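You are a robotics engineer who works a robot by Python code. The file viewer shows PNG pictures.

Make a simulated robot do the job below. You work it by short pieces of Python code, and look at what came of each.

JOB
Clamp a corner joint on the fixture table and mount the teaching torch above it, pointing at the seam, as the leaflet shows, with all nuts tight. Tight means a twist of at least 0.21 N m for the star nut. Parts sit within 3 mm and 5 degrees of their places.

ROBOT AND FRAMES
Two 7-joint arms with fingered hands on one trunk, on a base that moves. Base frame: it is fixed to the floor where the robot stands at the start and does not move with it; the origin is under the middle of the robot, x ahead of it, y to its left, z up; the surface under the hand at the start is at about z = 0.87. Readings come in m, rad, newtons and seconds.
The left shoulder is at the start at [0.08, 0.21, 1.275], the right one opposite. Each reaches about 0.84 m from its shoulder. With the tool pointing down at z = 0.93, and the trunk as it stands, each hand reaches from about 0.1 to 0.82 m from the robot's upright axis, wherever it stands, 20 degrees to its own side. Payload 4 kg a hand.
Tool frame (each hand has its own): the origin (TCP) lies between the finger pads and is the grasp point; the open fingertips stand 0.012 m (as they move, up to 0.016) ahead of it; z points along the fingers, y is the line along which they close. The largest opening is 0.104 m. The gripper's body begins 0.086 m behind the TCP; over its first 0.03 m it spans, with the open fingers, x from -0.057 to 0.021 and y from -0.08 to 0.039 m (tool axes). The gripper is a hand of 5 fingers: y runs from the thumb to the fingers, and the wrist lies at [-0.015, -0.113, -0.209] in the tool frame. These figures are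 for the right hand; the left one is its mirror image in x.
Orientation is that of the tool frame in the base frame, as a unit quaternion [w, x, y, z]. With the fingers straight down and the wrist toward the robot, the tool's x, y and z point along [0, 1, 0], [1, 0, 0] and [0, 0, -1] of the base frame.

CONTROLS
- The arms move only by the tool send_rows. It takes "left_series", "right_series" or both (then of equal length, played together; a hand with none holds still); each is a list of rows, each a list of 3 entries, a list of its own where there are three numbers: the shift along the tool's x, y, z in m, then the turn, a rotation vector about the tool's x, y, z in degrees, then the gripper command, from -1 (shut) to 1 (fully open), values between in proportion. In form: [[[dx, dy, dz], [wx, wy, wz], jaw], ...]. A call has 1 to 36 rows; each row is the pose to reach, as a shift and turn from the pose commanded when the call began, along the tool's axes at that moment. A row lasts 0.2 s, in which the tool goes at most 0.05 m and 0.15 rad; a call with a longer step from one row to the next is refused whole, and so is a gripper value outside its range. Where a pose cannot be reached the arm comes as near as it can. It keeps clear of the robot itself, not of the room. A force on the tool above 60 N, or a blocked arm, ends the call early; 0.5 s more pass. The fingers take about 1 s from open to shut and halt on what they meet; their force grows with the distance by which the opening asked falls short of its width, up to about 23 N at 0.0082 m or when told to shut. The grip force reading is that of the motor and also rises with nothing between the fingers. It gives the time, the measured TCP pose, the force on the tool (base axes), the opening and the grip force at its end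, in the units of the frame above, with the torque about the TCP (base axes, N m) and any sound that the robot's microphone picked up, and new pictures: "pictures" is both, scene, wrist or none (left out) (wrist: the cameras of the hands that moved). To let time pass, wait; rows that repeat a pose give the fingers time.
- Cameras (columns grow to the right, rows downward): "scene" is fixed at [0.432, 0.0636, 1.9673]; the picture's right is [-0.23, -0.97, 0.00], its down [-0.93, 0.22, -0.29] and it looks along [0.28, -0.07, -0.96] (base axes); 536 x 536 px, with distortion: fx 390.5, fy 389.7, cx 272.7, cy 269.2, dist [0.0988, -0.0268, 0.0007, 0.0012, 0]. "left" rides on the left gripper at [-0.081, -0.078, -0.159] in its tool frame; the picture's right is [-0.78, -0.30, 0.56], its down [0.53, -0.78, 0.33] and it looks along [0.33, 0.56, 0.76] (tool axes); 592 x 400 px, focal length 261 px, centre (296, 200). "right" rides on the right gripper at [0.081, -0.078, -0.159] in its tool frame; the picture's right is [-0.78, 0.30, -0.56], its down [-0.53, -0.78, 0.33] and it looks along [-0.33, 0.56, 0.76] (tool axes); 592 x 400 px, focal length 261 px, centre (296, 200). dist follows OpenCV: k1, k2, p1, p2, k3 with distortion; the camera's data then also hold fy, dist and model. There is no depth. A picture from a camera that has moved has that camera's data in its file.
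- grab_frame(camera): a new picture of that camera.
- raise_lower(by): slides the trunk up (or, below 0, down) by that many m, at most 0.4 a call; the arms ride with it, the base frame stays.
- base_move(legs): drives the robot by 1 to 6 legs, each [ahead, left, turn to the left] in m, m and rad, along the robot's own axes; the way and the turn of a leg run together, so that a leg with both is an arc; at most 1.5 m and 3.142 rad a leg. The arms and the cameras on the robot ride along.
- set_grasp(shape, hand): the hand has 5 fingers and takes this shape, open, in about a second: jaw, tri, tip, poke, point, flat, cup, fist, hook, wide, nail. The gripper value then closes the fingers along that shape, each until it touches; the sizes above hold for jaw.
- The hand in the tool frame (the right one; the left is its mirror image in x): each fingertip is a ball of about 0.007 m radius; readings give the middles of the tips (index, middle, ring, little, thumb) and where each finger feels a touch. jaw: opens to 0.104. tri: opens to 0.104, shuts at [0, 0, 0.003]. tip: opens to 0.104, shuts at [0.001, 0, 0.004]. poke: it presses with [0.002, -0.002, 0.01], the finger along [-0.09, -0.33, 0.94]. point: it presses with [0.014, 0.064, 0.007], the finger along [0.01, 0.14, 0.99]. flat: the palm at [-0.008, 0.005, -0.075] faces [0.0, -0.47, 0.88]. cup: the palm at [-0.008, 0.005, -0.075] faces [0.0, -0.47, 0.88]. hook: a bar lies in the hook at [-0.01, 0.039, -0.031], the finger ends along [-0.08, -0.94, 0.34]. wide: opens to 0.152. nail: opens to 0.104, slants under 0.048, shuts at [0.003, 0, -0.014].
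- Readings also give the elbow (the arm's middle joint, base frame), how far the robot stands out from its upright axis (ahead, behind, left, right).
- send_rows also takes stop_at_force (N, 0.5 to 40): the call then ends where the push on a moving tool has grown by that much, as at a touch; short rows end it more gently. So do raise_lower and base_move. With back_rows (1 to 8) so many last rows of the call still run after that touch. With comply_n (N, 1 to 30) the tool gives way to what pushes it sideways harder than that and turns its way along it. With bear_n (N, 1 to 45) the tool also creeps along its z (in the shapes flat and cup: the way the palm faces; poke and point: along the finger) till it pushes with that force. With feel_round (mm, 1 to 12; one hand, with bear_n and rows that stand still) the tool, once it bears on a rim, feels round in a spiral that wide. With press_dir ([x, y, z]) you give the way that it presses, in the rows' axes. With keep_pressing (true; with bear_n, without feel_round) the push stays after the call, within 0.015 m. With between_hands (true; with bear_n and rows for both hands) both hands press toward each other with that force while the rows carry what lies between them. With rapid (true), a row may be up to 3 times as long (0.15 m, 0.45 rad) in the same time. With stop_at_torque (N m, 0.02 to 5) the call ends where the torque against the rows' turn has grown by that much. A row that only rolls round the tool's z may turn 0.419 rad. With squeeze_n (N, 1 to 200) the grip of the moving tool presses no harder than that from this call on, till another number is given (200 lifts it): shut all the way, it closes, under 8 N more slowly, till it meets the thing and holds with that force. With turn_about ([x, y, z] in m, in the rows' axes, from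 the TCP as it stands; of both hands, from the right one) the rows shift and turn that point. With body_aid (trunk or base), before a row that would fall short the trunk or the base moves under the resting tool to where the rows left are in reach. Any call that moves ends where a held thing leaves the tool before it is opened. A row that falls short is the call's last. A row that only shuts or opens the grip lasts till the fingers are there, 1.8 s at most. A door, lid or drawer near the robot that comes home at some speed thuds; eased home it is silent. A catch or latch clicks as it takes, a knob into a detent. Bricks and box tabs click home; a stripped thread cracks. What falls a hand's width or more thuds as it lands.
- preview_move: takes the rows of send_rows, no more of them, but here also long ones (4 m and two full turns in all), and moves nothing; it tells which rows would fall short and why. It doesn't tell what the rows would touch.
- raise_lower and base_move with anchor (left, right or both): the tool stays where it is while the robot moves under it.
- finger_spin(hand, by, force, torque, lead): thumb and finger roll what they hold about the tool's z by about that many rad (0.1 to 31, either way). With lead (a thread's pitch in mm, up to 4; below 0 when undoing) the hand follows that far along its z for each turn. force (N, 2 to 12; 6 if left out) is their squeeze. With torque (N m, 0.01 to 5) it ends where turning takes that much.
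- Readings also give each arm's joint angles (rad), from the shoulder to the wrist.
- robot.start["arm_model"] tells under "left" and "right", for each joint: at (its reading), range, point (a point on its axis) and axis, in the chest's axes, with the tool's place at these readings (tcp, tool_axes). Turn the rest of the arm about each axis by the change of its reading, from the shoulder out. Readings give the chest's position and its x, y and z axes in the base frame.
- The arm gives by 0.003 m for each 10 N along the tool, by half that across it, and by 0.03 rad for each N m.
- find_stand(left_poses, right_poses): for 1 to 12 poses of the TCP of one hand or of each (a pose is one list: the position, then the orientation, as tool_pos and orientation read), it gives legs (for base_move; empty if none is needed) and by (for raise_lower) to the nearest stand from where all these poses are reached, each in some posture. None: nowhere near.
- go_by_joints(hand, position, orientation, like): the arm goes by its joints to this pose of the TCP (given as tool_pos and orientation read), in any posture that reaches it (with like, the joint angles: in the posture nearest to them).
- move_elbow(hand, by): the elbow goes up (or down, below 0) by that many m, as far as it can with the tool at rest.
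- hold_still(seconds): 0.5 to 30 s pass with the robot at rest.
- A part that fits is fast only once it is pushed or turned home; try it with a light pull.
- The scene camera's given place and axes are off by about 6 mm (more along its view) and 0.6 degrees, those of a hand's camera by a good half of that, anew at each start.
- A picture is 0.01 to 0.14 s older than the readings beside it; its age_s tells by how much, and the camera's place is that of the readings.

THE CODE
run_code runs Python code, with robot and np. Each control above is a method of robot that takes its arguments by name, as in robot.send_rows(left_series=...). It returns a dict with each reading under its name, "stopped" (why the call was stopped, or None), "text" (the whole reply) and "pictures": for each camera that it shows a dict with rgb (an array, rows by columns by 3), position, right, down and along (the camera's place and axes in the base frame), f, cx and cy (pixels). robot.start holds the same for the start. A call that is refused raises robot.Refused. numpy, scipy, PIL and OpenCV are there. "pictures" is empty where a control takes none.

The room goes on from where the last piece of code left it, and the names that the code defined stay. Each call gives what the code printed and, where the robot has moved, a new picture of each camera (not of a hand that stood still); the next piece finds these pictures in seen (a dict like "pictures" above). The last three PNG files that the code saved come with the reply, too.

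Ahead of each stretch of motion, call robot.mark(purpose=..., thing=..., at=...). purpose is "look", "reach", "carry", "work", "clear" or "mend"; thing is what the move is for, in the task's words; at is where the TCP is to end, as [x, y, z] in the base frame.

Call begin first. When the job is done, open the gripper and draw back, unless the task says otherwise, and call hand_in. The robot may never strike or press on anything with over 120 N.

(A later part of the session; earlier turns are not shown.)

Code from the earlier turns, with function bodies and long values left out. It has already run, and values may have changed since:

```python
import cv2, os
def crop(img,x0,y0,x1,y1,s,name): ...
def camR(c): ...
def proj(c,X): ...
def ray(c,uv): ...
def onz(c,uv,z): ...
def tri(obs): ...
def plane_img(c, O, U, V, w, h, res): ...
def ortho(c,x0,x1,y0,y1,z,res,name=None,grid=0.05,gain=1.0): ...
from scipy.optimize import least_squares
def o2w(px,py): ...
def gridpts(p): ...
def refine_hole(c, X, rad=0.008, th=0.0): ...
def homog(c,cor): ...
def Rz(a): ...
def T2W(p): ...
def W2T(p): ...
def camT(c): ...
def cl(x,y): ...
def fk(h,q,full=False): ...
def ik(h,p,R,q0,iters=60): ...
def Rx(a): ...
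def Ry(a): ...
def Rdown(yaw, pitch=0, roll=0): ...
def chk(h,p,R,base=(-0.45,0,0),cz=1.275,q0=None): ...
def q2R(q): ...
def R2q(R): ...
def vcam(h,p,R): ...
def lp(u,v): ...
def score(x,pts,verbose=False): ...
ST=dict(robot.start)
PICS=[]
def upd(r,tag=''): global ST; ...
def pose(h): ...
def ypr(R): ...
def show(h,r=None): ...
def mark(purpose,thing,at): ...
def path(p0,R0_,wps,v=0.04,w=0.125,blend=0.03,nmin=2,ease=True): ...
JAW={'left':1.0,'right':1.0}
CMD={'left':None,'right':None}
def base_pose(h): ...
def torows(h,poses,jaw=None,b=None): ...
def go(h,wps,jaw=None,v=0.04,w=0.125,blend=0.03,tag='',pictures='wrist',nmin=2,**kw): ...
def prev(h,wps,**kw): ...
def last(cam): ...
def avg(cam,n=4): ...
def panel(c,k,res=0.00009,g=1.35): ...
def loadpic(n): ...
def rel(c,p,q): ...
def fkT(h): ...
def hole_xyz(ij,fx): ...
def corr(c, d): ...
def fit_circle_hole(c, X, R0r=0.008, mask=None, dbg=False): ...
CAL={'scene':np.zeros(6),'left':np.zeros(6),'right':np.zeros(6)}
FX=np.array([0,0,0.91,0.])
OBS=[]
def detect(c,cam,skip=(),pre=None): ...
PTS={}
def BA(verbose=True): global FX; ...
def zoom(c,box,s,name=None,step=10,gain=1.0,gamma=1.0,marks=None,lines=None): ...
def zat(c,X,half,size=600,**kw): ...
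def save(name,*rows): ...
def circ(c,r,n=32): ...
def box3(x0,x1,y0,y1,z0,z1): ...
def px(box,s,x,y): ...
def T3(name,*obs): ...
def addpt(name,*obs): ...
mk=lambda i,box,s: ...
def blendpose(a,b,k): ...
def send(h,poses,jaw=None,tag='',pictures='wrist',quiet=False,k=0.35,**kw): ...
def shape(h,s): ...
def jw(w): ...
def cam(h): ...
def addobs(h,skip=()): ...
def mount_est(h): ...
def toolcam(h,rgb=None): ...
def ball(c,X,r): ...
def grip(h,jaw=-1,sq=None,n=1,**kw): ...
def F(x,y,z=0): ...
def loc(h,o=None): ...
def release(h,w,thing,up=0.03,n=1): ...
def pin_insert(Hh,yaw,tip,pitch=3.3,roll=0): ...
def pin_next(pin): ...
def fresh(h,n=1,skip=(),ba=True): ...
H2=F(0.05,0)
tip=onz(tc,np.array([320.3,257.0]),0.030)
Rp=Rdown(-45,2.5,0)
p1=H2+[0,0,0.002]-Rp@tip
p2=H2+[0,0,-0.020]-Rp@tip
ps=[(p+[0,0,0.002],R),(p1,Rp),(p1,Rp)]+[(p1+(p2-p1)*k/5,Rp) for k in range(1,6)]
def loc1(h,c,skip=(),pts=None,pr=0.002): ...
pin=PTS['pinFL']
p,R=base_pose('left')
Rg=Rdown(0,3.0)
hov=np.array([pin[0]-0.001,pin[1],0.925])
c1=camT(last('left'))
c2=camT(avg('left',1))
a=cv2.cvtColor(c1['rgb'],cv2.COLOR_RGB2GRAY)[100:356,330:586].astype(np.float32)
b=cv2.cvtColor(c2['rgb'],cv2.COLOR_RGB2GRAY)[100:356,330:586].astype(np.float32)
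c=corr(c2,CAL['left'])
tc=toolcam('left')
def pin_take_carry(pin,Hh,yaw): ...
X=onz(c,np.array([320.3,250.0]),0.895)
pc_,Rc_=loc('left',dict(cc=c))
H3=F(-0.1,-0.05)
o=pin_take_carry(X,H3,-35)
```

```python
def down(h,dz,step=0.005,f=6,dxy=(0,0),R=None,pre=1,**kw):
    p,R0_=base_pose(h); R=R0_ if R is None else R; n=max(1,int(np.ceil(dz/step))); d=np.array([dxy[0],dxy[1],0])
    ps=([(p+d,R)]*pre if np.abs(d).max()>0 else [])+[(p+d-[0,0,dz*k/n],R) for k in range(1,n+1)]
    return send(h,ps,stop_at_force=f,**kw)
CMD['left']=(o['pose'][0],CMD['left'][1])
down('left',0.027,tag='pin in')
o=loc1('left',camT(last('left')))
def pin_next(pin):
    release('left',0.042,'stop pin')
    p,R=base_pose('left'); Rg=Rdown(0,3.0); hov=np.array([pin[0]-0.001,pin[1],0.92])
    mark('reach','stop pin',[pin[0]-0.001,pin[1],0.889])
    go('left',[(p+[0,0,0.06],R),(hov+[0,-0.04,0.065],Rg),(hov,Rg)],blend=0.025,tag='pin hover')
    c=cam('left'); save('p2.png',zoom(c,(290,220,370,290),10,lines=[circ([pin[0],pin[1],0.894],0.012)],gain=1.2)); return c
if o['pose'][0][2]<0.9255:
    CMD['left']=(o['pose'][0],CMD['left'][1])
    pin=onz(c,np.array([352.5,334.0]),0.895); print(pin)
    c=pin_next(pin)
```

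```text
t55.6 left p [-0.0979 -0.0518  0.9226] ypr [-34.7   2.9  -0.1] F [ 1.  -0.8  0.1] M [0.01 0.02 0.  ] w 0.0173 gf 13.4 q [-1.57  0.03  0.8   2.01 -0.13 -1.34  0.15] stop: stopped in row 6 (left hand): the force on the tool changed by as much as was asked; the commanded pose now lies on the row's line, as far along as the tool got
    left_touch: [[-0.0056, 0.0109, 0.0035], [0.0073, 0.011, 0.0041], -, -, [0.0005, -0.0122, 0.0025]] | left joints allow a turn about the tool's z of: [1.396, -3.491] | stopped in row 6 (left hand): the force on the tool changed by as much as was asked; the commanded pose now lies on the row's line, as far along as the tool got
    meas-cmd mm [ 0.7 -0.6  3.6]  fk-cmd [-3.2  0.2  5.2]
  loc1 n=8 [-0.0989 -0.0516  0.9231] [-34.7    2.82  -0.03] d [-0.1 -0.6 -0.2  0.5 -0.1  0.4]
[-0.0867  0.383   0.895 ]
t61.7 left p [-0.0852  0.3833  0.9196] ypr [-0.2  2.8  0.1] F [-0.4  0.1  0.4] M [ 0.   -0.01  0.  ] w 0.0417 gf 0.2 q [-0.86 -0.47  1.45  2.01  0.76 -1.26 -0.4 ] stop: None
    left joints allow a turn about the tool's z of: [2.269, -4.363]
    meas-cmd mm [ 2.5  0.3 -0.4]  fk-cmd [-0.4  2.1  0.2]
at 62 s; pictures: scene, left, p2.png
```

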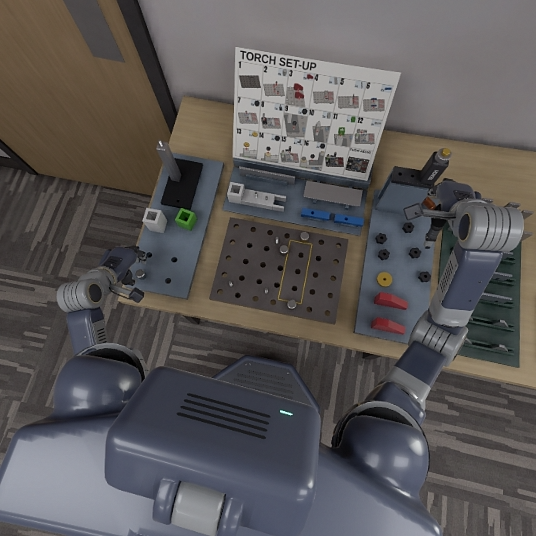

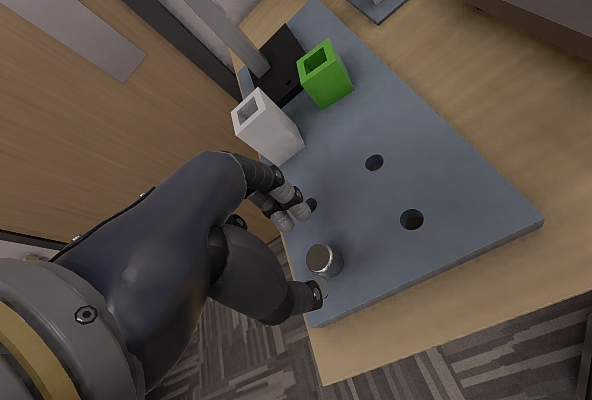

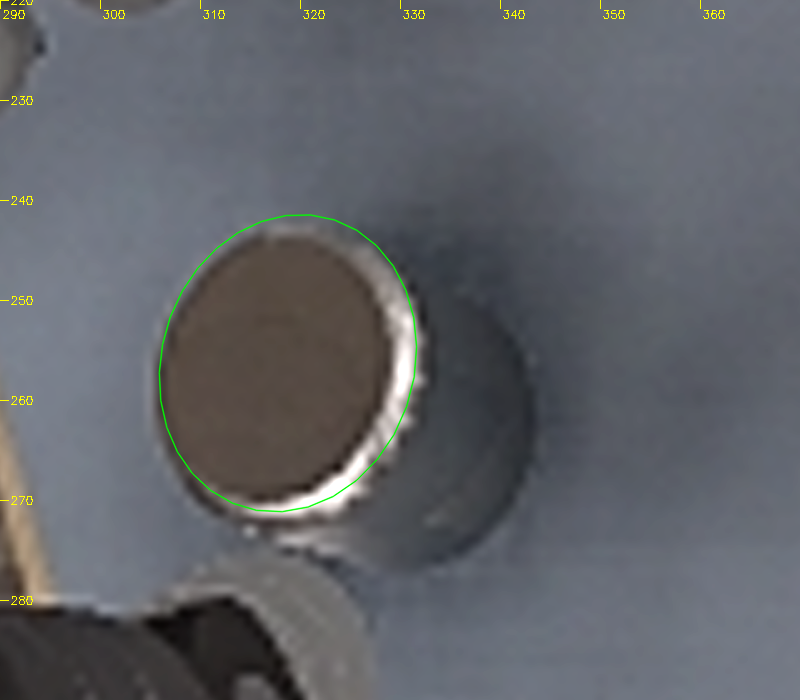

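```python
X=onz(c,np.array([317.6,256.8]),0.895); pc_,Rc_=loc('left',dict(cc=c)); print(X,pc_,CMD['left'][0])
CMD['left']=(pc_,CMD['left'][1])
H4=F(-0.05,0)
o=pin_take_carry(X,H4,0)
```

```text
[-0.0875  0.3834  0.895 ] [-0.0858  0.3824  0.9194] [-0.0868  0.3831  0.9199]
t62.8 left p [-0.0885  0.3843  0.8884] ypr [-0.2  2.9  0.2] F [ 0.3  0.  -1.1] M [-0.01 -0.03 -0.03] w 0.0417 gf 0.0 q [-0.74 -0.46  1.32  1.94  0.75 -1.16 -0.47] stop: None
    left joints allow a turn about the tool's z of: [2.269, -4.363]
    meas-cmd mm [-0.2  0.9 -0.6]  fk-cmd [-3.1  3.3  0.4]
t64.3 left p [-0.0884  0.3845  0.8883] ypr [-0.2  2.9  0.2] F [-0.   1.4 -0.1] M [ 0.   -0.03  0.02] w 0.0191 gf 10.0 q [-0.74 -0.46  1.32  1.94  0.75 -1.16 -0.47] stop: None
    left_mean force: [0.32, 0.01, 0.33] | left_touch: [[-0.0064, 0.0133, 0.0047], [0.0061, 0.0121, 0.0041], -, -, [-0.0009, -0.011, 0.0029]] | right_mean force: [-0.25, 0.04, -0.05] | left joints allow a turn about the tool's z of: [2.269, -4.363]
    meas-cmd mm [-0.   0.7 -0.5]  fk-cmd [-3.   3.   0.6]
    tips [[-0.0088, 0.0167, 0.0041], [0.0089, 0.0147, 0.0042], [0.0249, -0.0071, -0.0585], [0.0357, -0.0084, -0.0638], [-0.0004, -0.0161, 0.0035]]
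t69.0 left p [-0.0503  0.0006  0.9476] ypr [-0.2  3.1  0. ] F [ 0.2 -0.8 -1.4] M [ 0.   -0.03  0.02] w 0.0195 gf 13.9 q [-1.58  0.22  0.89  1.98 -0.57 -1.51  0.51] stop: None
    left_touch: [[-0.006, 0.0132, 0.0032], [0.0063, 0.0119, 0.0024], -, -, [0.0004, -0.011, 0.0028]] | left joints allow a turn about the tool's z of: [1.745, -2.967]
    meas-cmd mm [-0.1  0.9  2. ]  fk-cmd [-4.6  0.3  3.1]
[[-0.008, 0.0155, 0.0034], [0.009, 0.016, 0.0021], [0.0256, -0.004, -0.0662], [0.0367, -0.0044, -0.0712], [-0.0006, -0.0155, 0.0012]]
  loc1 n=17 [-0.0512  0.0008  0.9476] [-0.17  3.06  0.03] d [-2.   0.9 -0.4  1.2  0.3  1.1]
pc [ 0.0005  0.0006 -0.0055] hole in tool [-0.0012  0.0005  0.04  ]
at 69 s; pictures: scene, left, p1.png
```

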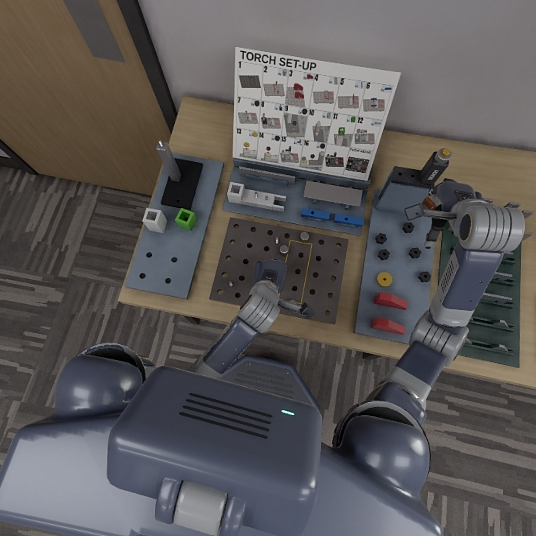

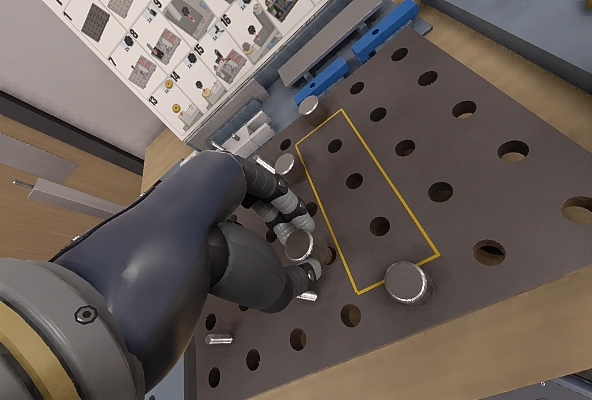

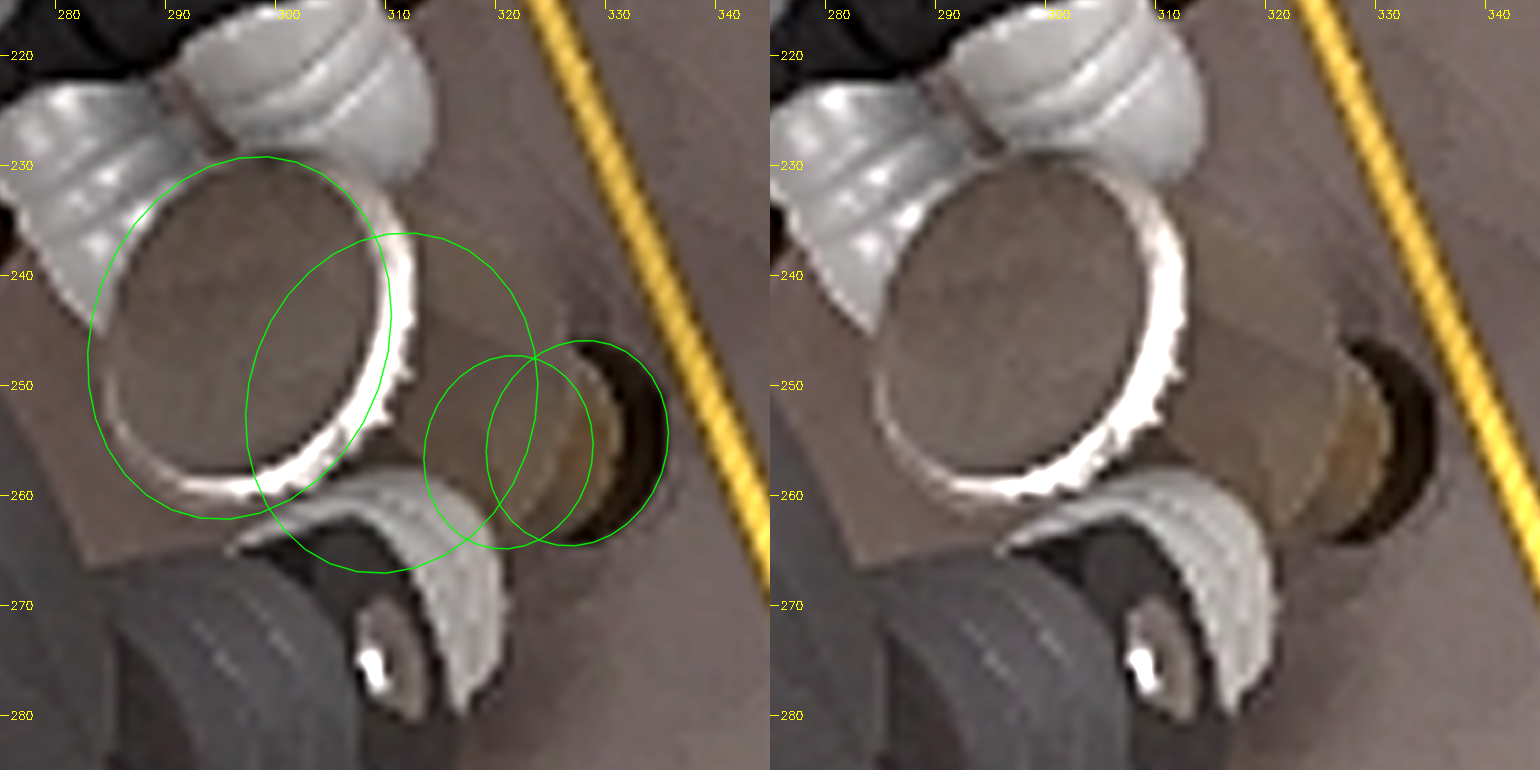

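```python
tc=toolcam('left'); p,R=o['pose']; tip=onz(tc,np.array([323.4,255.4]),0.0305); d=H4-(p+R@tip); print(tip,d)
CMD['left']=(p,CMD['left'][1])
down('left',0.029,dxy=d[:2]*0.8,tag='pin in')
o=loc1('left',camT(last('left')))
```

```text
[-0.0016 -0.0018  0.0305] [ 0.0028  0.0004 -0.0093]
t70.4 left p [-0.0486  0.0008  0.9387] ypr [-0.2  3.1  0. ] F [ 0.5  0.3 -1.1] M [-0.01 -0.02  0.01] w 0.0205 gf 13.9 q [-1.58  0.19  0.89  1.97 -0.56 -1.48  0.53] stop: stopped in row 5 (left hand): the force on the tool changed by as much as was asked; the commanded pose now lies on the row's line, as far along as the tool got
    left_touch: [[-0.0053, 0.0134, 0.002], [0.0069, 0.0115, 0.0035], -, -, [0.0002, -0.0116, 0.0034]] | left joints allow a turn about the tool's z of: [1.745, -2.967] | stopped in row 5 (left hand): the force on the tool changed by as much as was asked; the commanded pose now lies on the row's line, as far along as the tool got
    meas-cmd mm [ 0.4 -0.4 20.1]  fk-cmd [-3.3  0.5 22.2]
  loc1 n=16 [-0.0491  0.0025  0.9393] [-0.21  3.05  0.02] d [-1.2  1.3 -0.5  0.9 -0.6  0.6]
at 70 s; pictures: scene, left
```

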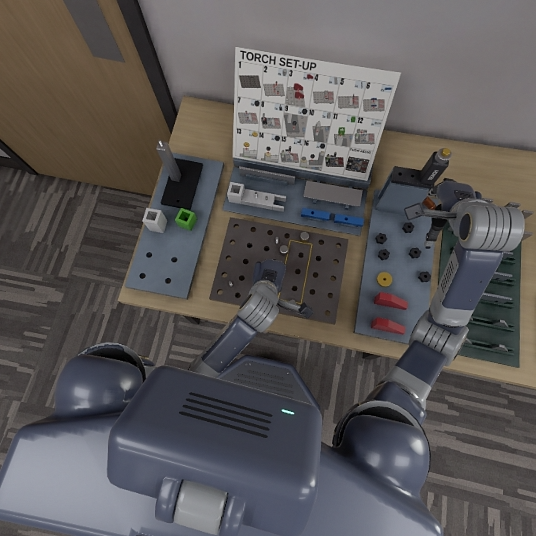

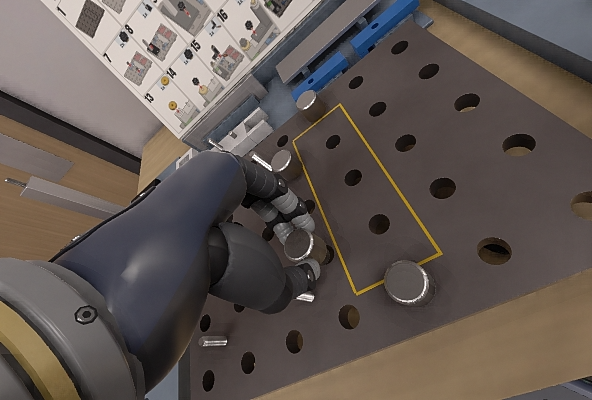

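```python
tc=toolcam('left'); p,R=o['pose']
save('p1.png',[zoom(tc,(275,215,345,285),11,lines=[circ(tip,0.0072),(circ(H4,0.008)-p)@R],gain=1.8),zoom(tc,(275,215,345,285),11,gain=2.0)])
CMD['left']=(p,R)
def feel(h,bear=8,mm=3,n=2,**kw):
    p,R=base_pose(h); 
    return send(h,[(p,R)]*n,bear_n=bear,feel_round=mm,press_dir=[float(a) for a in R.T@np.array([0,0,-1.])],**kw)
mark('carry','stop pin',H4+[0,0,0.015])
send('left',[(p+[0,-0.0015,0.0005],R)],pictures='none')
feel('left',8,3)
o=loc1('left',camT(last('left'))); p,R=o['pose']; print(R.T@(H4-p))
```

```text
t70.9 left p [-0.0476  0.001   0.9386] ypr [-0.2  3.1  0. ] F [ 0.7 -0.5 -1.7] M [0.01 0.   0.02] w 0.0205 gf 14.4 q [-1.57  0.2   0.89  1.96 -0.56 -1.48  0.53] stop: None
    left_touch: [[-0.0059, 0.0132, 0.0034], [0.0063, 0.0123, 0.0027], -, -, [-0.0008, -0.0101, 0.0035]] | left joints allow a turn about the tool's z of: [1.745, -2.967]
    meas-cmd mm [ 1.5  0.  -1.2]  fk-cmd [-2.4 -0.2  0.4]
t76.9 left p [-0.0489 -0.0021  0.923 ] ypr [-0.2  3.4 -0.2] F [0.6 0.7 0.8] M [-0.03  0.03 -0.01] w 0.0205 gf 13.6 q [-1.58  0.15  0.87  1.94 -0.54 -1.45  0.6 ] stop: stopped in row 2 (left hand): it sank and bears again, or is held from two sides; the commanded pose is now the measured one
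    left_mean force: [0.2, 0.15, 2.62] | left_touch: [[-0.0054, 0.0128, 0.0036], [0.0055, 0.0127, 0.0026], -, -, [0.0001, -0.0113, 0.0026]] | right_mean force: [0.13, -0.02, 0.02] | left joints allow a turn about the tool's z of: [1.92, -2.967] | the left tool went since the first touch: [-0.0011, 0.0002, -0.014] | stopped in row 2 (left hand): it sank and bears again, or is held from two sides; the commanded pose is now the measured one
    meas-cmd mm [ -0.3  -3.1 -16.4]  fk-cmd [ -3.7  -1.2 -13.8]
  loc1 n=16 [-0.0492 -0.      0.9242] [-0.08  3.34 -0.17] d [-0.1 -0.1  0.2 -0.3  0.4 -0.5]
[-0.0003 -0.0002  0.0165]
at 77 s; pictures: scene, left, p1.png
```

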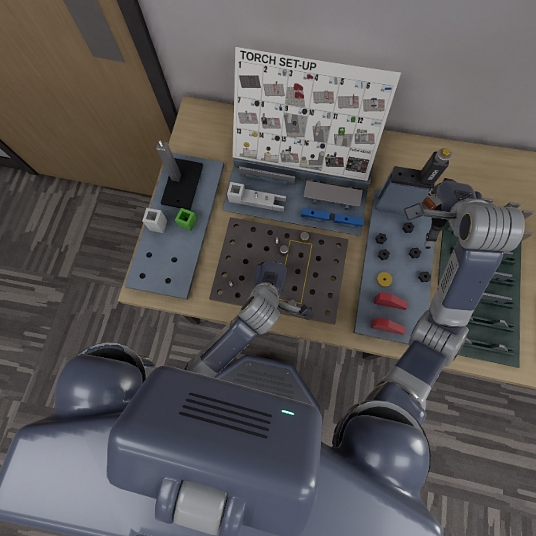

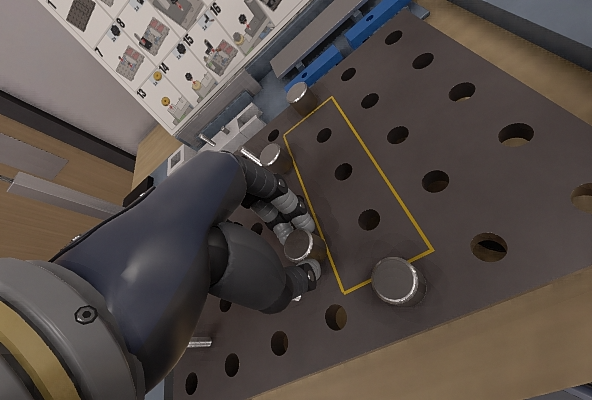

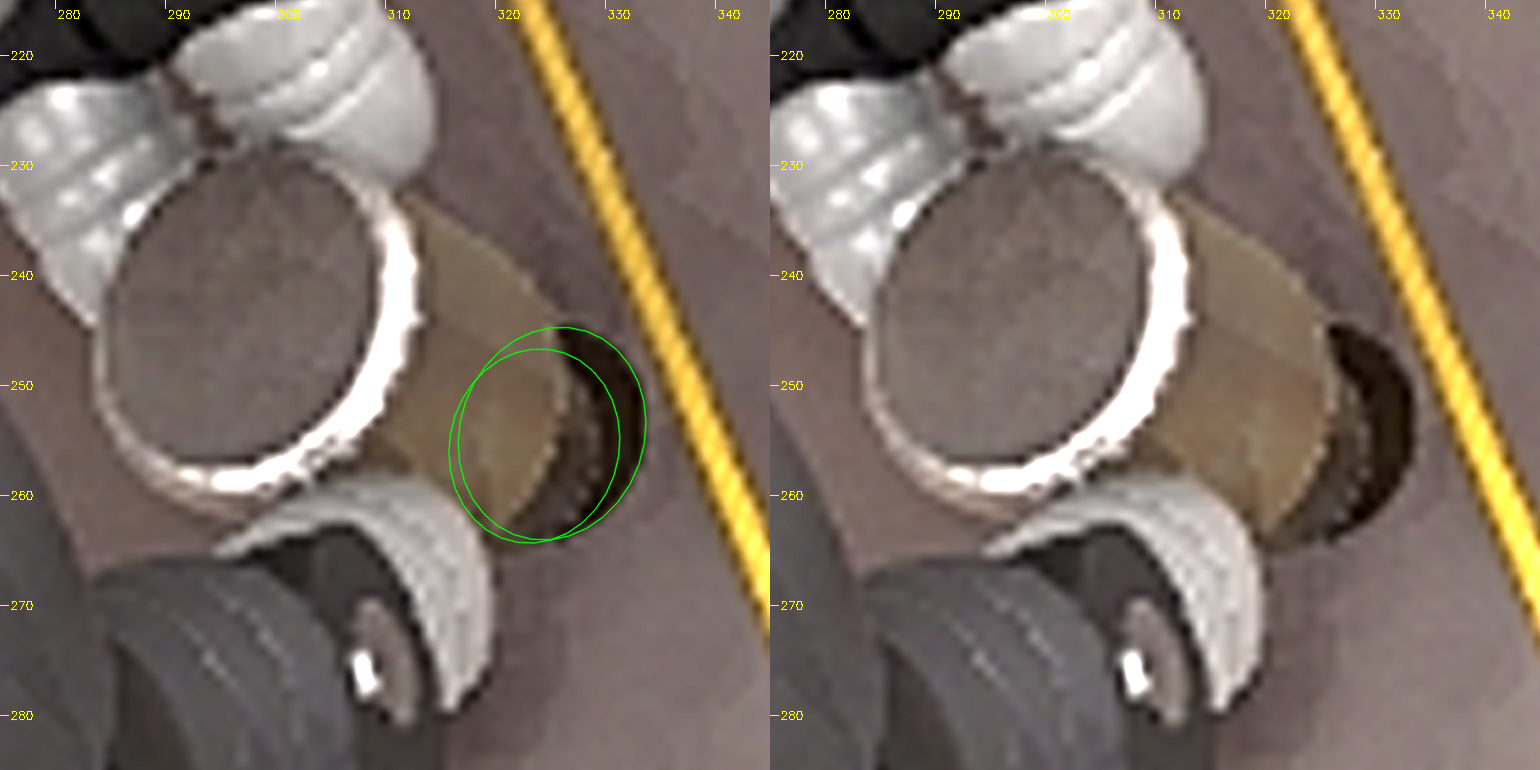

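```python
cS,cL0,cR0,cL1,cR1,cL2=[o_['cc'] for o_ in OBS[:6]]
CMD['left']=o['pose']
hv=[c for c in PICS if c['tag']=='pin hover']; print(len(hv))
cA=loc1('left',camT(hv[2]))['cc']; cB=loc1('left',camT(hv[0]))['cc']
for k in PTS: print(k,PTS[k])
def wedge(x,y,z,t=0.022,L=0.088,Ht=0.062,fl=0.028,hl=0.014):
    pr=[(0,0),(0,Ht),(-fl,Ht),(-L,hl),(-L,0),(0,0)]
    A=[[[x+s*t/2,y+a,z+b] for a,b in pr] for s in(-1,1)]
    return A+[[A[0][i],A[1][i]] for i in range(5)]
W=wedge(-0.0297,-0.2755,0.874)+wedge(-0.0985,-0.2755,0.874)
save('p1.png',zoom(cA,(260,0,530,125),5,lines=W,gain=1.4),zoom(cA,(260,0,530,125),5,gain=1.4))
save('p2.png',[zat(cR0,[-0.065,-0.31,0.9],0.075,700,lines=W,gain=1.3),zat(cS,[-0.065,-0.31,0.9],0.075,700,lines=W,gain=1.3)])
```

```text
5
  loc1 n=9 [-0.0986 -0.0511  0.946 ] [-34.7    2.86  -0.07] d [ 0.4  0.3 -0.7  0.4  0.  -0.1]
  loc1 n=17 [0.0481 0.0004 0.951 ] [-44.8    3.11   0.05] d [-0.4 -0.3 -0.3 -0.3 -0.3  0.5]
plNL [ 0.2514 -0.024   0.8766]
plFL [ 0.3062 -0.0243  0.8768]
plFR [ 0.3067 -0.1982  0.8775]
plNR [ 0.2517 -0.1977  0.8763]
cl1 [ 0.2012 -0.0606  0.8805]
cl2 [ 0.2015 -0.1625  0.8797]
pinFR [-0.0232  0.3085  0.8957]
pinFL [-0.0226  0.3843  0.8939]
washer [ 0.0368 -0.2965  0.8796]
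nutA [ 0.1066 -0.2831  0.8941]
nutB [ 0.1552 -0.2699  0.8921]
nutC [ 0.1288 -0.369   0.8938]
nutD [ 0.0634 -0.402   0.8929]
nutE [ 0.2045 -0.3421  0.8937]
wdgF_a [-0.0194 -0.2766  0.9324]
wdgF_b [-0.0377 -0.3054  0.9396]
wdgF_c [-0.0201 -0.3629  0.8888]
wdgF_d [-0.0387 -0.3647  0.8834]
wdgN_a [-0.0892 -0.2771  0.9343]
wdgN_b [-0.107  -0.3057  0.9371]
wdgN_d [-0.1071 -0.3657  0.877 ]
torchH1 [ 0.2761 -0.2625  1.0414]
torchH2 [ 0.2733 -0.2938  1.0448]
torchTop [ 0.2775 -0.331   1.1555]
box 143 220 scale 7.292
box 359 285 scale 12.500
at 77 s; pictures: p1.png, p2.png
```

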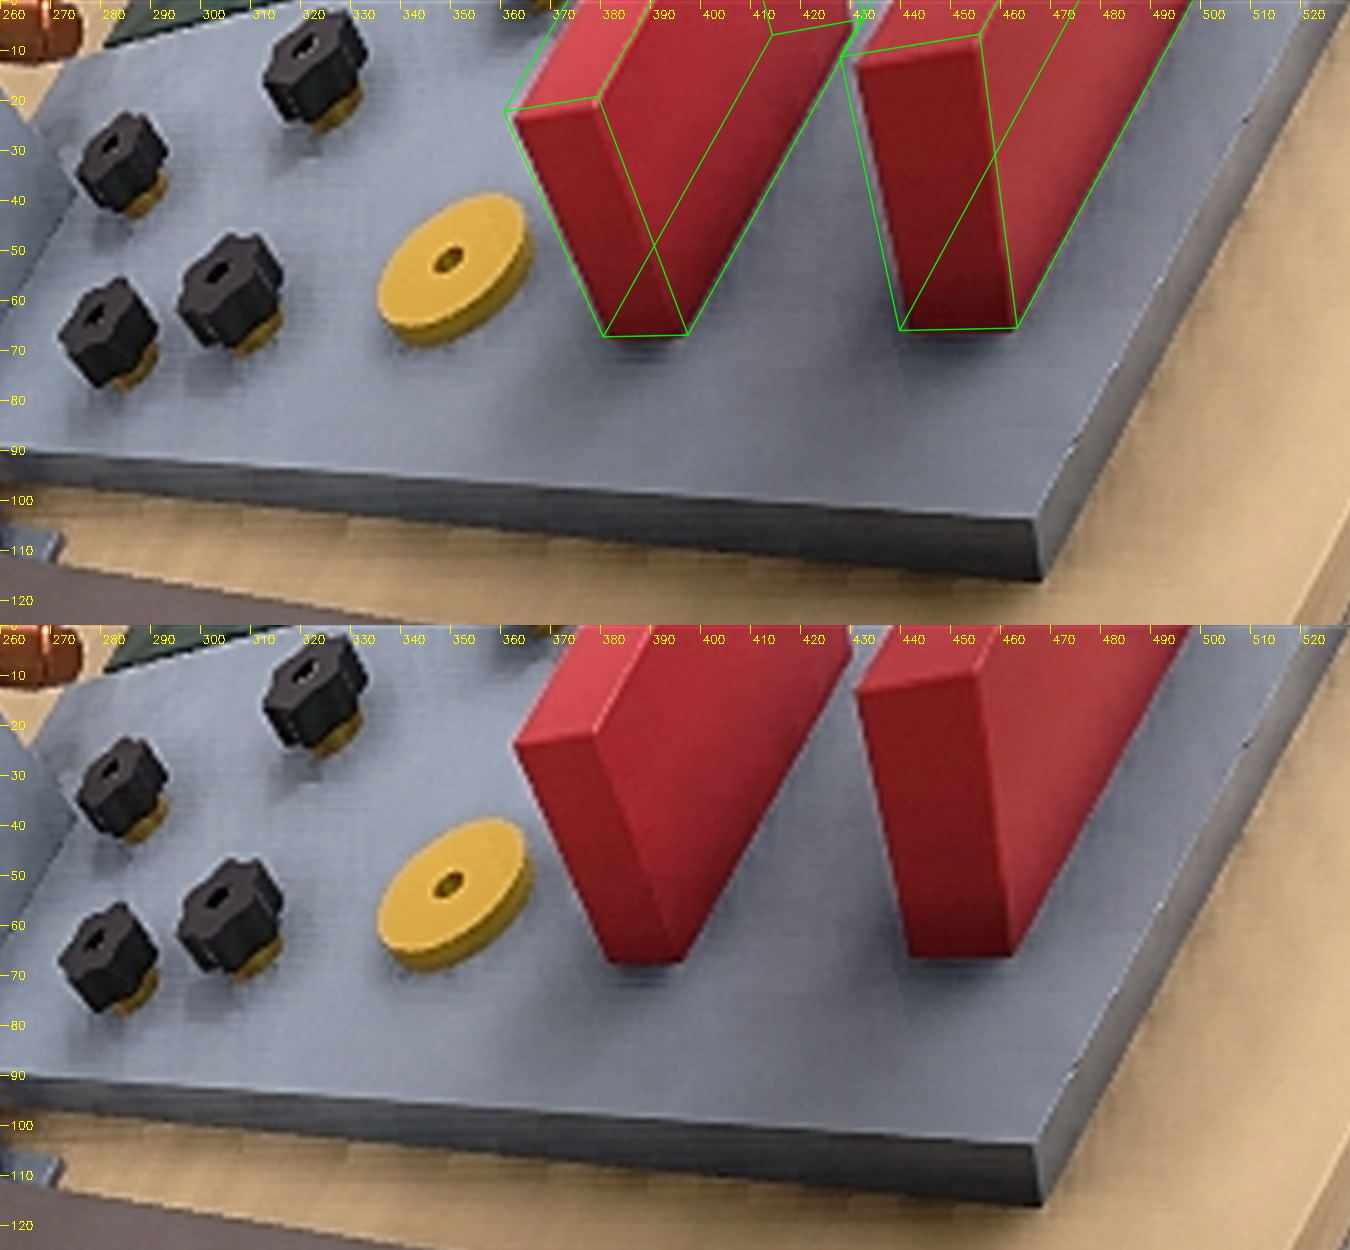

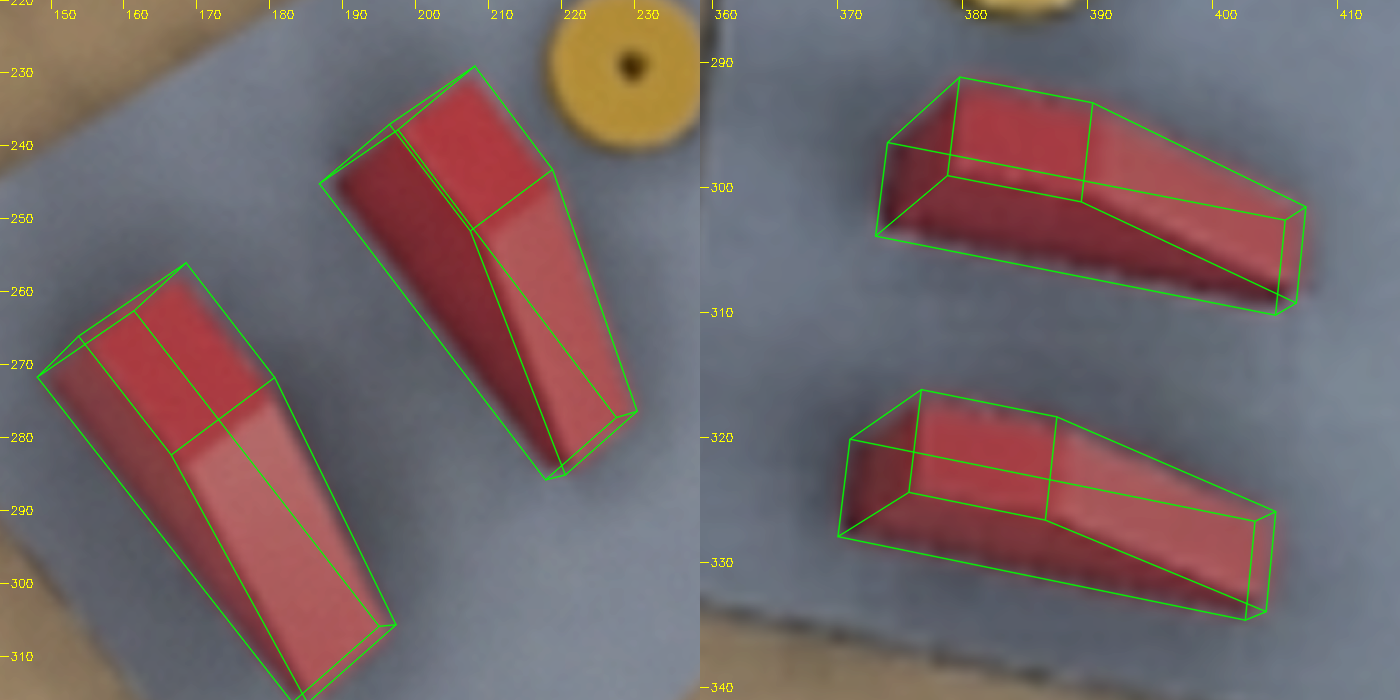

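```python
def resample(ps,p0,n):
    if len(ps)>=n: return ps
    return ps+[ps[-1]]*(n-len(ps))
def go2(wl,wr,jl=None,jr=None,tag='',pictures='wrist',bl=0.025,br=0.025,dl=0,dr=0,**kw):
    pl=[base_pose('left')]*dl+path(*base_pose('left'),wl,blend=bl); pr=[base_pose('right')]*dr+path(*base_pose('right'),wr,blend=br); n=max(len(pl),len(pr))
    pl=resample(pl,None,n); pr=resample(pr,None,n)
    rl=torows('left',pl,jl); rr=torows('right',pr,jr)
    r=upd(robot.send_rows(left_series=rl,right_series=rr,pictures=pictures,**kw),tag)
    for h,ps,rows in (('left',pl,rl),('right',pr,rr)):
        JAW[h]=rows[-1][2]; m=pose(h); d=m[0]-ps[-1][0]
        free=r['stopped'] is None and np.linalg.norm(d)<0.006
        CMD[h]=blendpose(ps[-1],m,0.35) if free else m
        show(h); print('    meas-cmd mm',np.round(d*1000,1))
    return r
release('left',0.042,'stop pin')
WG=[np.array([-0.0297,-0.2775,0.8745]),np.array([-0.0985,-0.2775,0.8745])]
g=WG[0]+[0,-0.031,0.037]
mark('reach','red angle block',g)
shape('right','tri')
p,R=base_pose('left')
go2([(p+[0,0,0.06],R),(np.array([0.03,0.19,1.01]),Rdown(-40))],[(g+[0.01,0,0.11],Rdown(0,3)),(g+[0,0,0.05],Rdown(0,3))],jr=jw(0.044),tag='wedge hover')
c=cam('right'); W=wedge(*WG[0],t=0.02,Ht=0.06,fl=0.029)+wedge(*WG[1],t=0.02,Ht=0.06,fl=0.029); tc=toolcam('right')
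save('p1.png',[zoom(c,(200,180,330,340),6,lines=W,gain=1.5),zoom(tc,(230,180,360,340),6,lines=[ball(tc,f,0.007) for f in np.array(ST['right_fingertips'])[[0,1,4]]],gain=1.5)])
```

```text
tri 0.1021 [[0.0083, 0.0573, 0.0031], [-0.0095, 0.0584, 0.0042], [-0.0255, -0.0072, -0.0517], [-0.0368, -0.0089, -0.0567], [0.0004, -0.0595, 0.0018]]
t82.5 left p [0.032  0.1875 1.0073] ypr [-40.1   0.3  -0.1] F [ 0.7 -0.  -0.1] M [ 0.04 -0.01  0.02] w 0.0434 gf 0.0 q [-0.48  0.66  0.91  1.85  0.07 -1.96 -1.05] stop: None
    left joints allow a turn about the tool's z of: [0.175, -4.189] | right joints allow a turn about the tool's z of: [1.396, -3.665]
    meas-cmd mm [ 2.  -2.5 -2.7]
t82.5 right p [-0.0322 -0.3069  0.9616] ypr [-0.1  3.1 -0.3] F [ 0.1 -0.5 -0.7] M [ 0.01 -0.    0.  ] w 0.0446 gf 0.0 q [ 1.13  0.1  -0.7   2.11  0.33 -1.52 -0.32] stop: None
    left joints allow a turn about the tool's z of: [0.175, -4.189] | right joints allow a turn about the tool's z of: [1.396, -3.665]
    meas-cmd mm [-2.5  1.6  0.1]
at 83 s; pictures: scene, right, left, p1.png
```

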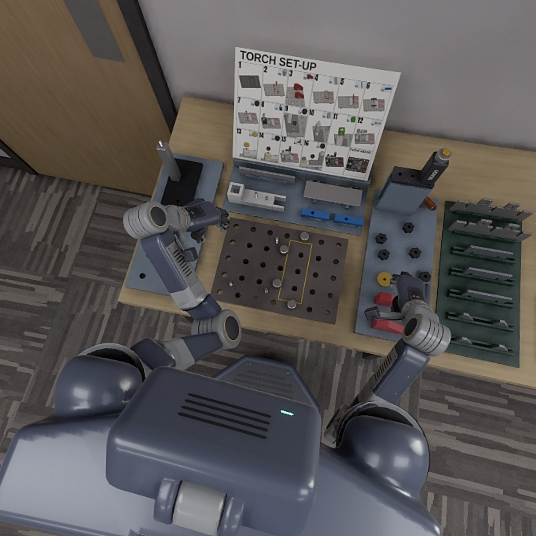

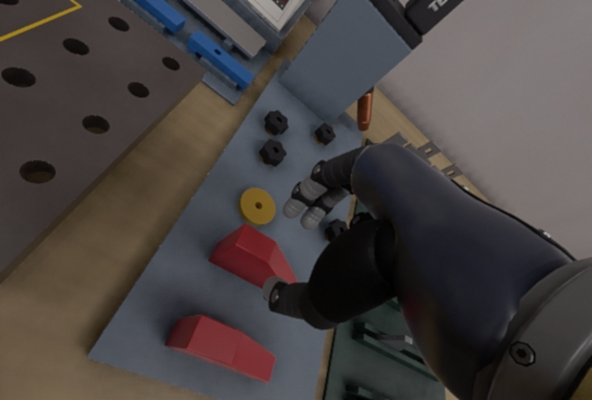

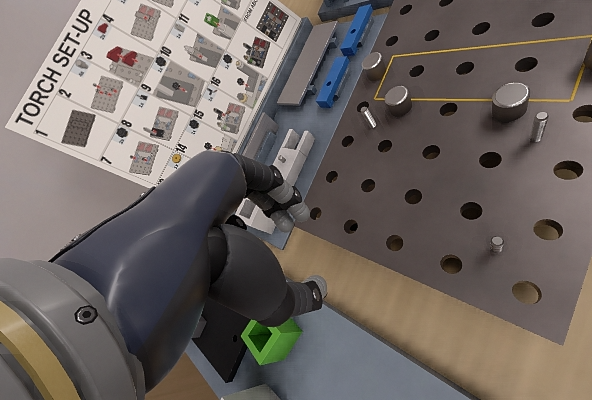

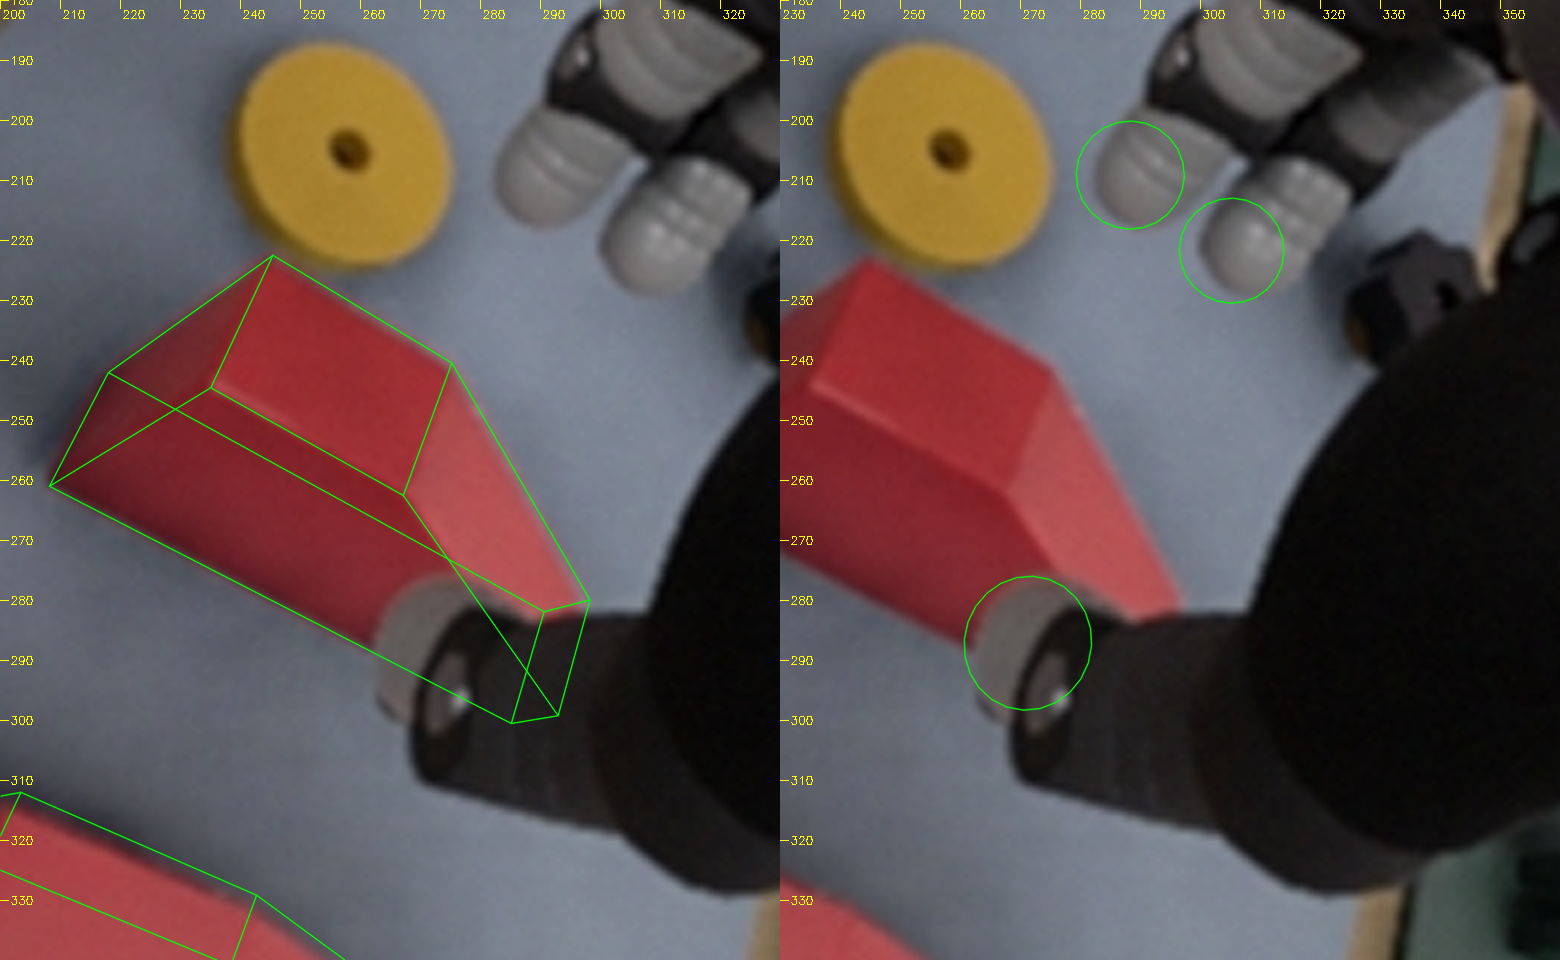

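```python
import time
FT={'left':[],'right':[]}
tcl=toolcam('left')
for X in ([-0.0083,0.028,0.004],[0.0093,0.028,0.004],[0,-0.029,0.003]): FT['left'].append((np.array(X),proj(tcl,np.array(X))+([0.6,0] if X[1]<0 else [-0.2,0])))
f=np.array(ST['right_fingertips']); print(f)
FT['right']+= [(f[0],np.array([291.2,208.8])),(f[1],np.array([308.6,220.6])),(f[4],np.array([273.3,286.8]))]
src=None
def BA(verbose=True):
    global FX
    names=sorted({k for o in OBS for k in o['pts']})
    def unpack(x):
        return x[:4],{'scene':x[4:10],'left':x[10:16],'right':x[16:22]},x[22:25],x[25:25+6*len(OBS)].reshape(-1,6),x[25+6*len(OBS):].reshape(-1,3)
    def camof(o,od,cal,d):
        c=o['c']
        if o['stand']==0 and o['cam']!='scene':
            c=dict(c); Rr=Rz(od[2]); b=np.array([-0.69,-0.28,0]); c['position']=Rr@(c['position']-b)+b+np.r_[od[:2],0]
            for k in('right','down','along'): c[k]=Rr@c[k]
        return corr(c,cal[o['cam']]+d)
    def res(x,split=False):
        fx,cal,od,pp,pts=unpack(x); out=[]
        for o,d in zip(OBS,pp):
            cc=camof(o,od,cal,d); e=[]
            if o['holes']:
                ij=np.array(list(o['holes'])); X=fx[:3]+np.c_[(ij[:,1]-2)*.05,(3-ij[:,0])*.05,0*ij[:,0]]@Rz(fx[3]).T
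                e.append(((proj(cc,X)-np.array(list(o['holes'].values())))/0.25).ravel())
            if o['pts']: e.append(((proj(cc,np.array([pts[names.index(k)] for k in o['pts']]))-np.array(list(o['pts'].values())))/0.6).ravel())
            out.append(np.concatenate(e) if e else np.zeros(0))
        if split: return out
        out+= [(pp/np.r_[[0.001]*3,[0.0015]*3]).ravel(),cal['scene']/np.r_[.006,.006,.009,[0.01]*3],cal['left']/np.r_[[0.003]*3,[0.005]*3],cal['right']/np.r_[[0.003]*3,[0.005]*3],od/[0.002,0.002,0.002]]
        for h in FT:
            tc=corr(vcam(h,np.zeros(3),np.eye(3)),cal[h])
            out.append(((proj(tc,np.array([a for a,b in FT[h]]))-np.array([b for a,b in FT[h]]))/0.9).ravel())
        return np.concatenate(out)
    x0=np.r_[FX,CAL['scene'],CAL['left'],CAL['right'],np.zeros(3+6*len(OBS)),np.array([PTS[k] for k in names]).ravel()]
    s=least_squares(res,x0,loss='soft_l1',f_scale=2,x_scale=0.001,max_nfev=25)
    fx,cal,od,pp,pts=unpack(s.x); FX=fx.copy(); CAL.update({k:v.copy() for k,v in cal.items()})
    sd=np.sqrt(np.diag(np.linalg.inv(s.jac.T@s.jac)))
    for k,p in zip(names,pts): PTS[k]=p
    for o,d in zip(OBS,pp): o['cc']=camof(o,od,cal,d)
    print('FX',FX,'sd',sd[:4])
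    if verbose:
        for k in CAL: print(k,CAL[k])
        for o,d,e in zip(OBS,pp,res(s.x,True)): print(o['cam'],np.round(d*1000,1),'%.2f'%(np.std(e)*.25))
o=addobs('right'); o['pts']['washer']=px((200,180),6,350,151); oR=o
for cc_ in (hv[2],hv[4],last('left')):
    c_=camT(cc_); OBS.append(dict(c=c_,cam='left',holes=detect(c_,'left'),stand=1,pts={},cc=corr(c_,CAL['left'])))
OBS[-3]['pts'].update(washer=px((260,0),5,449,260),nutA=px((260,0),5,217,273),nutB=px((260,0),5,95,316),nutC=px((260,0),5,302,47),nutE=px((260,0),5,110,145))
t0=time.time(); BA(); print(time.time()-t0)
print(loc('right',oR)[0],CMD['right'][0],pose('right')[0])
for k in PTS: print(k,PTS[k])
```

```text
[[ 0.0089  0.0292  0.003 ]
 [-0.0092  0.0288  0.004 ]
 [-0.025  -0.0073 -0.0551]
 [-0.0348 -0.0076 -0.0616]
 [ 0.0001 -0.0299  0.0025]]
holes 6
FX [ 0.002  -0.0002  0.9064 -0.0012] sd [0.0006 0.0004 0.0009 0.0015]
scene [ 0.0012  0.001   0.0105 -0.0019 -0.0012 -0.0051]
left [-0.0017  0.0005 -0.      0.0031 -0.0016  0.0034]
right [ 0.0015  0.0025  0.0057  0.0001  0.0009 -0.0006]
scene [ 0.   0.   0.1 -0.  -0.  -0.1] 0.10
left [-0.3  0.1  0.1 -0.3 -0.1  0.1] 0.07
right [ 1.2 -0.4 -1.4 -0.3  0.5 -0.4] 0.09
left [ 0.6  0.4  0.6  0.5 -0.4  0.1] 0.05
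right [ 0.4  0.4  1.5 -0.2 -1.   0.6] 0.08
left [ 0.2 -0.3 -0.1 -0.1 -0.1  0.2] 0.02
left [ 0.2 -0.7 -0.5 -1.7 -0.5 -0.9] 0.07
left [ 0.5 -0.1  1.2  0.2  0.   0.7] 0.06
left [-0.1 -0.2 -0.4  0.2  0.2 -0.8] 0.10
left [-0.4 -0.1  0.7 -0.3  0.4  0.4] 0.09
left [-0.2 -0.1 -0.2 -0.3 -0.2  0.4] 0.05
left [ 0.2  0.1  0.1  0.4 -0.3 -0.2] 0.05
left [ 0.2  0.2  0.1  0.3 -0.3 -0.2] 0.05
left [ 0.4  0.8 -0.2  0.6  0.1  0. ] 0.05
right [ 0.2 -1.   0.5 -0.  -0.2 -0.4] 0.04
left [ 0.5  0.5 -0.7  0.4 -0.2 -0.1] 0.05
left [-1.7  0.8 -0.3  1.1  0.6  1. ] 0.08
left [ 0.3 -0.4 -0.2 -0.5  0.4 -0.3] 0.07
16.980461597442627
[-0.0315 -0.3063  0.9596] [-0.0306 -0.308   0.9615] [-0.0322 -0.3069  0.9616]
plNL [ 0.2521 -0.0238  0.8751]
plFL [ 0.3069 -0.0241  0.8753]
plFR [ 0.3069 -0.1981  0.8764]
plNR [ 0.2519 -0.1976  0.8752]
cl1 [ 0.2016 -0.0605  0.8792]
cl2 [ 0.2018 -0.1623  0.8785]
pinFR [-0.0225  0.3089  0.8944]
pinFL [-0.0218  0.3845  0.8927]
washer [ 0.0372 -0.296   0.8783]
nutA [ 0.1069 -0.2827  0.8927]
nutB [ 0.1548 -0.2696  0.8922]
nutC [ 0.1292 -0.3684  0.8924]
nutD [ 0.0636 -0.4016  0.8915]
nutE [ 0.2044 -0.3419  0.8926]
wdgF_a [-0.019  -0.2762  0.9309]
wdgF_b [-0.0374 -0.305   0.938 ]
wdgF_c [-0.0198 -0.3625  0.8872]
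wdgF_d [-0.0383 -0.3643  0.8818]
wdgN_a [-0.0888 -0.2767  0.9329]
wdgN_b [-0.1067 -0.3053  0.9357]
wdgN_d [-0.1068 -0.3653  0.8755]
torchH1 [ 0.277  -0.2626  1.039 ]
torchH2 [ 0.2743 -0.2939  1.0422]
torchTop [ 0.2782 -0.3313  1.1533]
at 83 s; pictures: none, as the robot has not moved
```

```python
cS,cL0,cR0,cL1,cR1,cL2=[o_['cc'] for o_ in OBS[:6]]
WG=[np.array([-0.0292,-0.2771,0.873]),np.array([-0.098,-0.2771,0.873])]
CMD['right']=(0.7*loc('right',oR)[0]+0.3*CMD['right'][0],CMD['right'][1])
g=WG[0]+[0,-0.031,0.037]
go('right',[(g,Rdown(0,3))],v=0.025,pictures='none')
grip('right',-1,sq=200)
o=loc1('right',camT(last('right'))); c=o['cc']
W=wedge(*WG[0],t=0.02,Ht=0.06,fl=0.029)
save('p1.png',[zoom(c,(210,180,340,320),6,lines=W,gain=1.6),zoom(c,(210,180,340,320),6,gain=1.8)])
```

```text
t83.9 right p [-0.0296 -0.307   0.9112] ypr [-0.1  3.  -0. ] F [ 1.4 -0.6  0.5] M [-0.01 -0.03  0.01] w 0.0446 gf 0.1 q [ 1.14 -0.02 -0.67  2.01  0.3  -1.36 -0.45] stop: None
    right joints allow a turn about the tool's z of: [1.571, -3.665]
    meas-cmd mm [-0.4  1.1  1.2]  fk-cmd [-3.9  1.5  3.2]
t85.6 right p [-0.0295 -0.3069  0.9111] ypr [-0.  3. -0.] F [ 0.8  0.5 -0.4] M [-0.02  0.01  0.07] w 0.0173 gf 23.2 q [ 1.14 -0.02 -0.67  2.01  0.3  -1.36 -0.45] stop: None
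    left_mean force: [0.02, -0.08, -0.08] | right_mean force: [0.41, -0.16, 0.28] | right_touch: [[0.0075, 0.0102, 0.0026], [-0.0095, 0.01, 0.0037], -, -, [0.0012, -0.01, 0.0017]] | right joints allow a turn about the tool's z of: [1.571, -3.665]
    meas-cmd mm [-0.1  0.8  0.7]  fk-cmd [-3.1  1.6  2.7]
    tips [[0.008, 0.0143, 0.0039], [-0.0094, 0.0145, 0.0043], [-0.0254, -0.0076, -0.0572], [-0.0362, -0.0079, -0.0636], [0.0009, -0.0144, 0.0018]]
  loc1 n=3 [-0.0292 -0.3071  0.9099] [-0.03  2.82  0.12] d [ 0.8 -0.7  0.6 -0.1 -0.2 -0.1]
at 86 s; pictures: scene, right, p1.png
```

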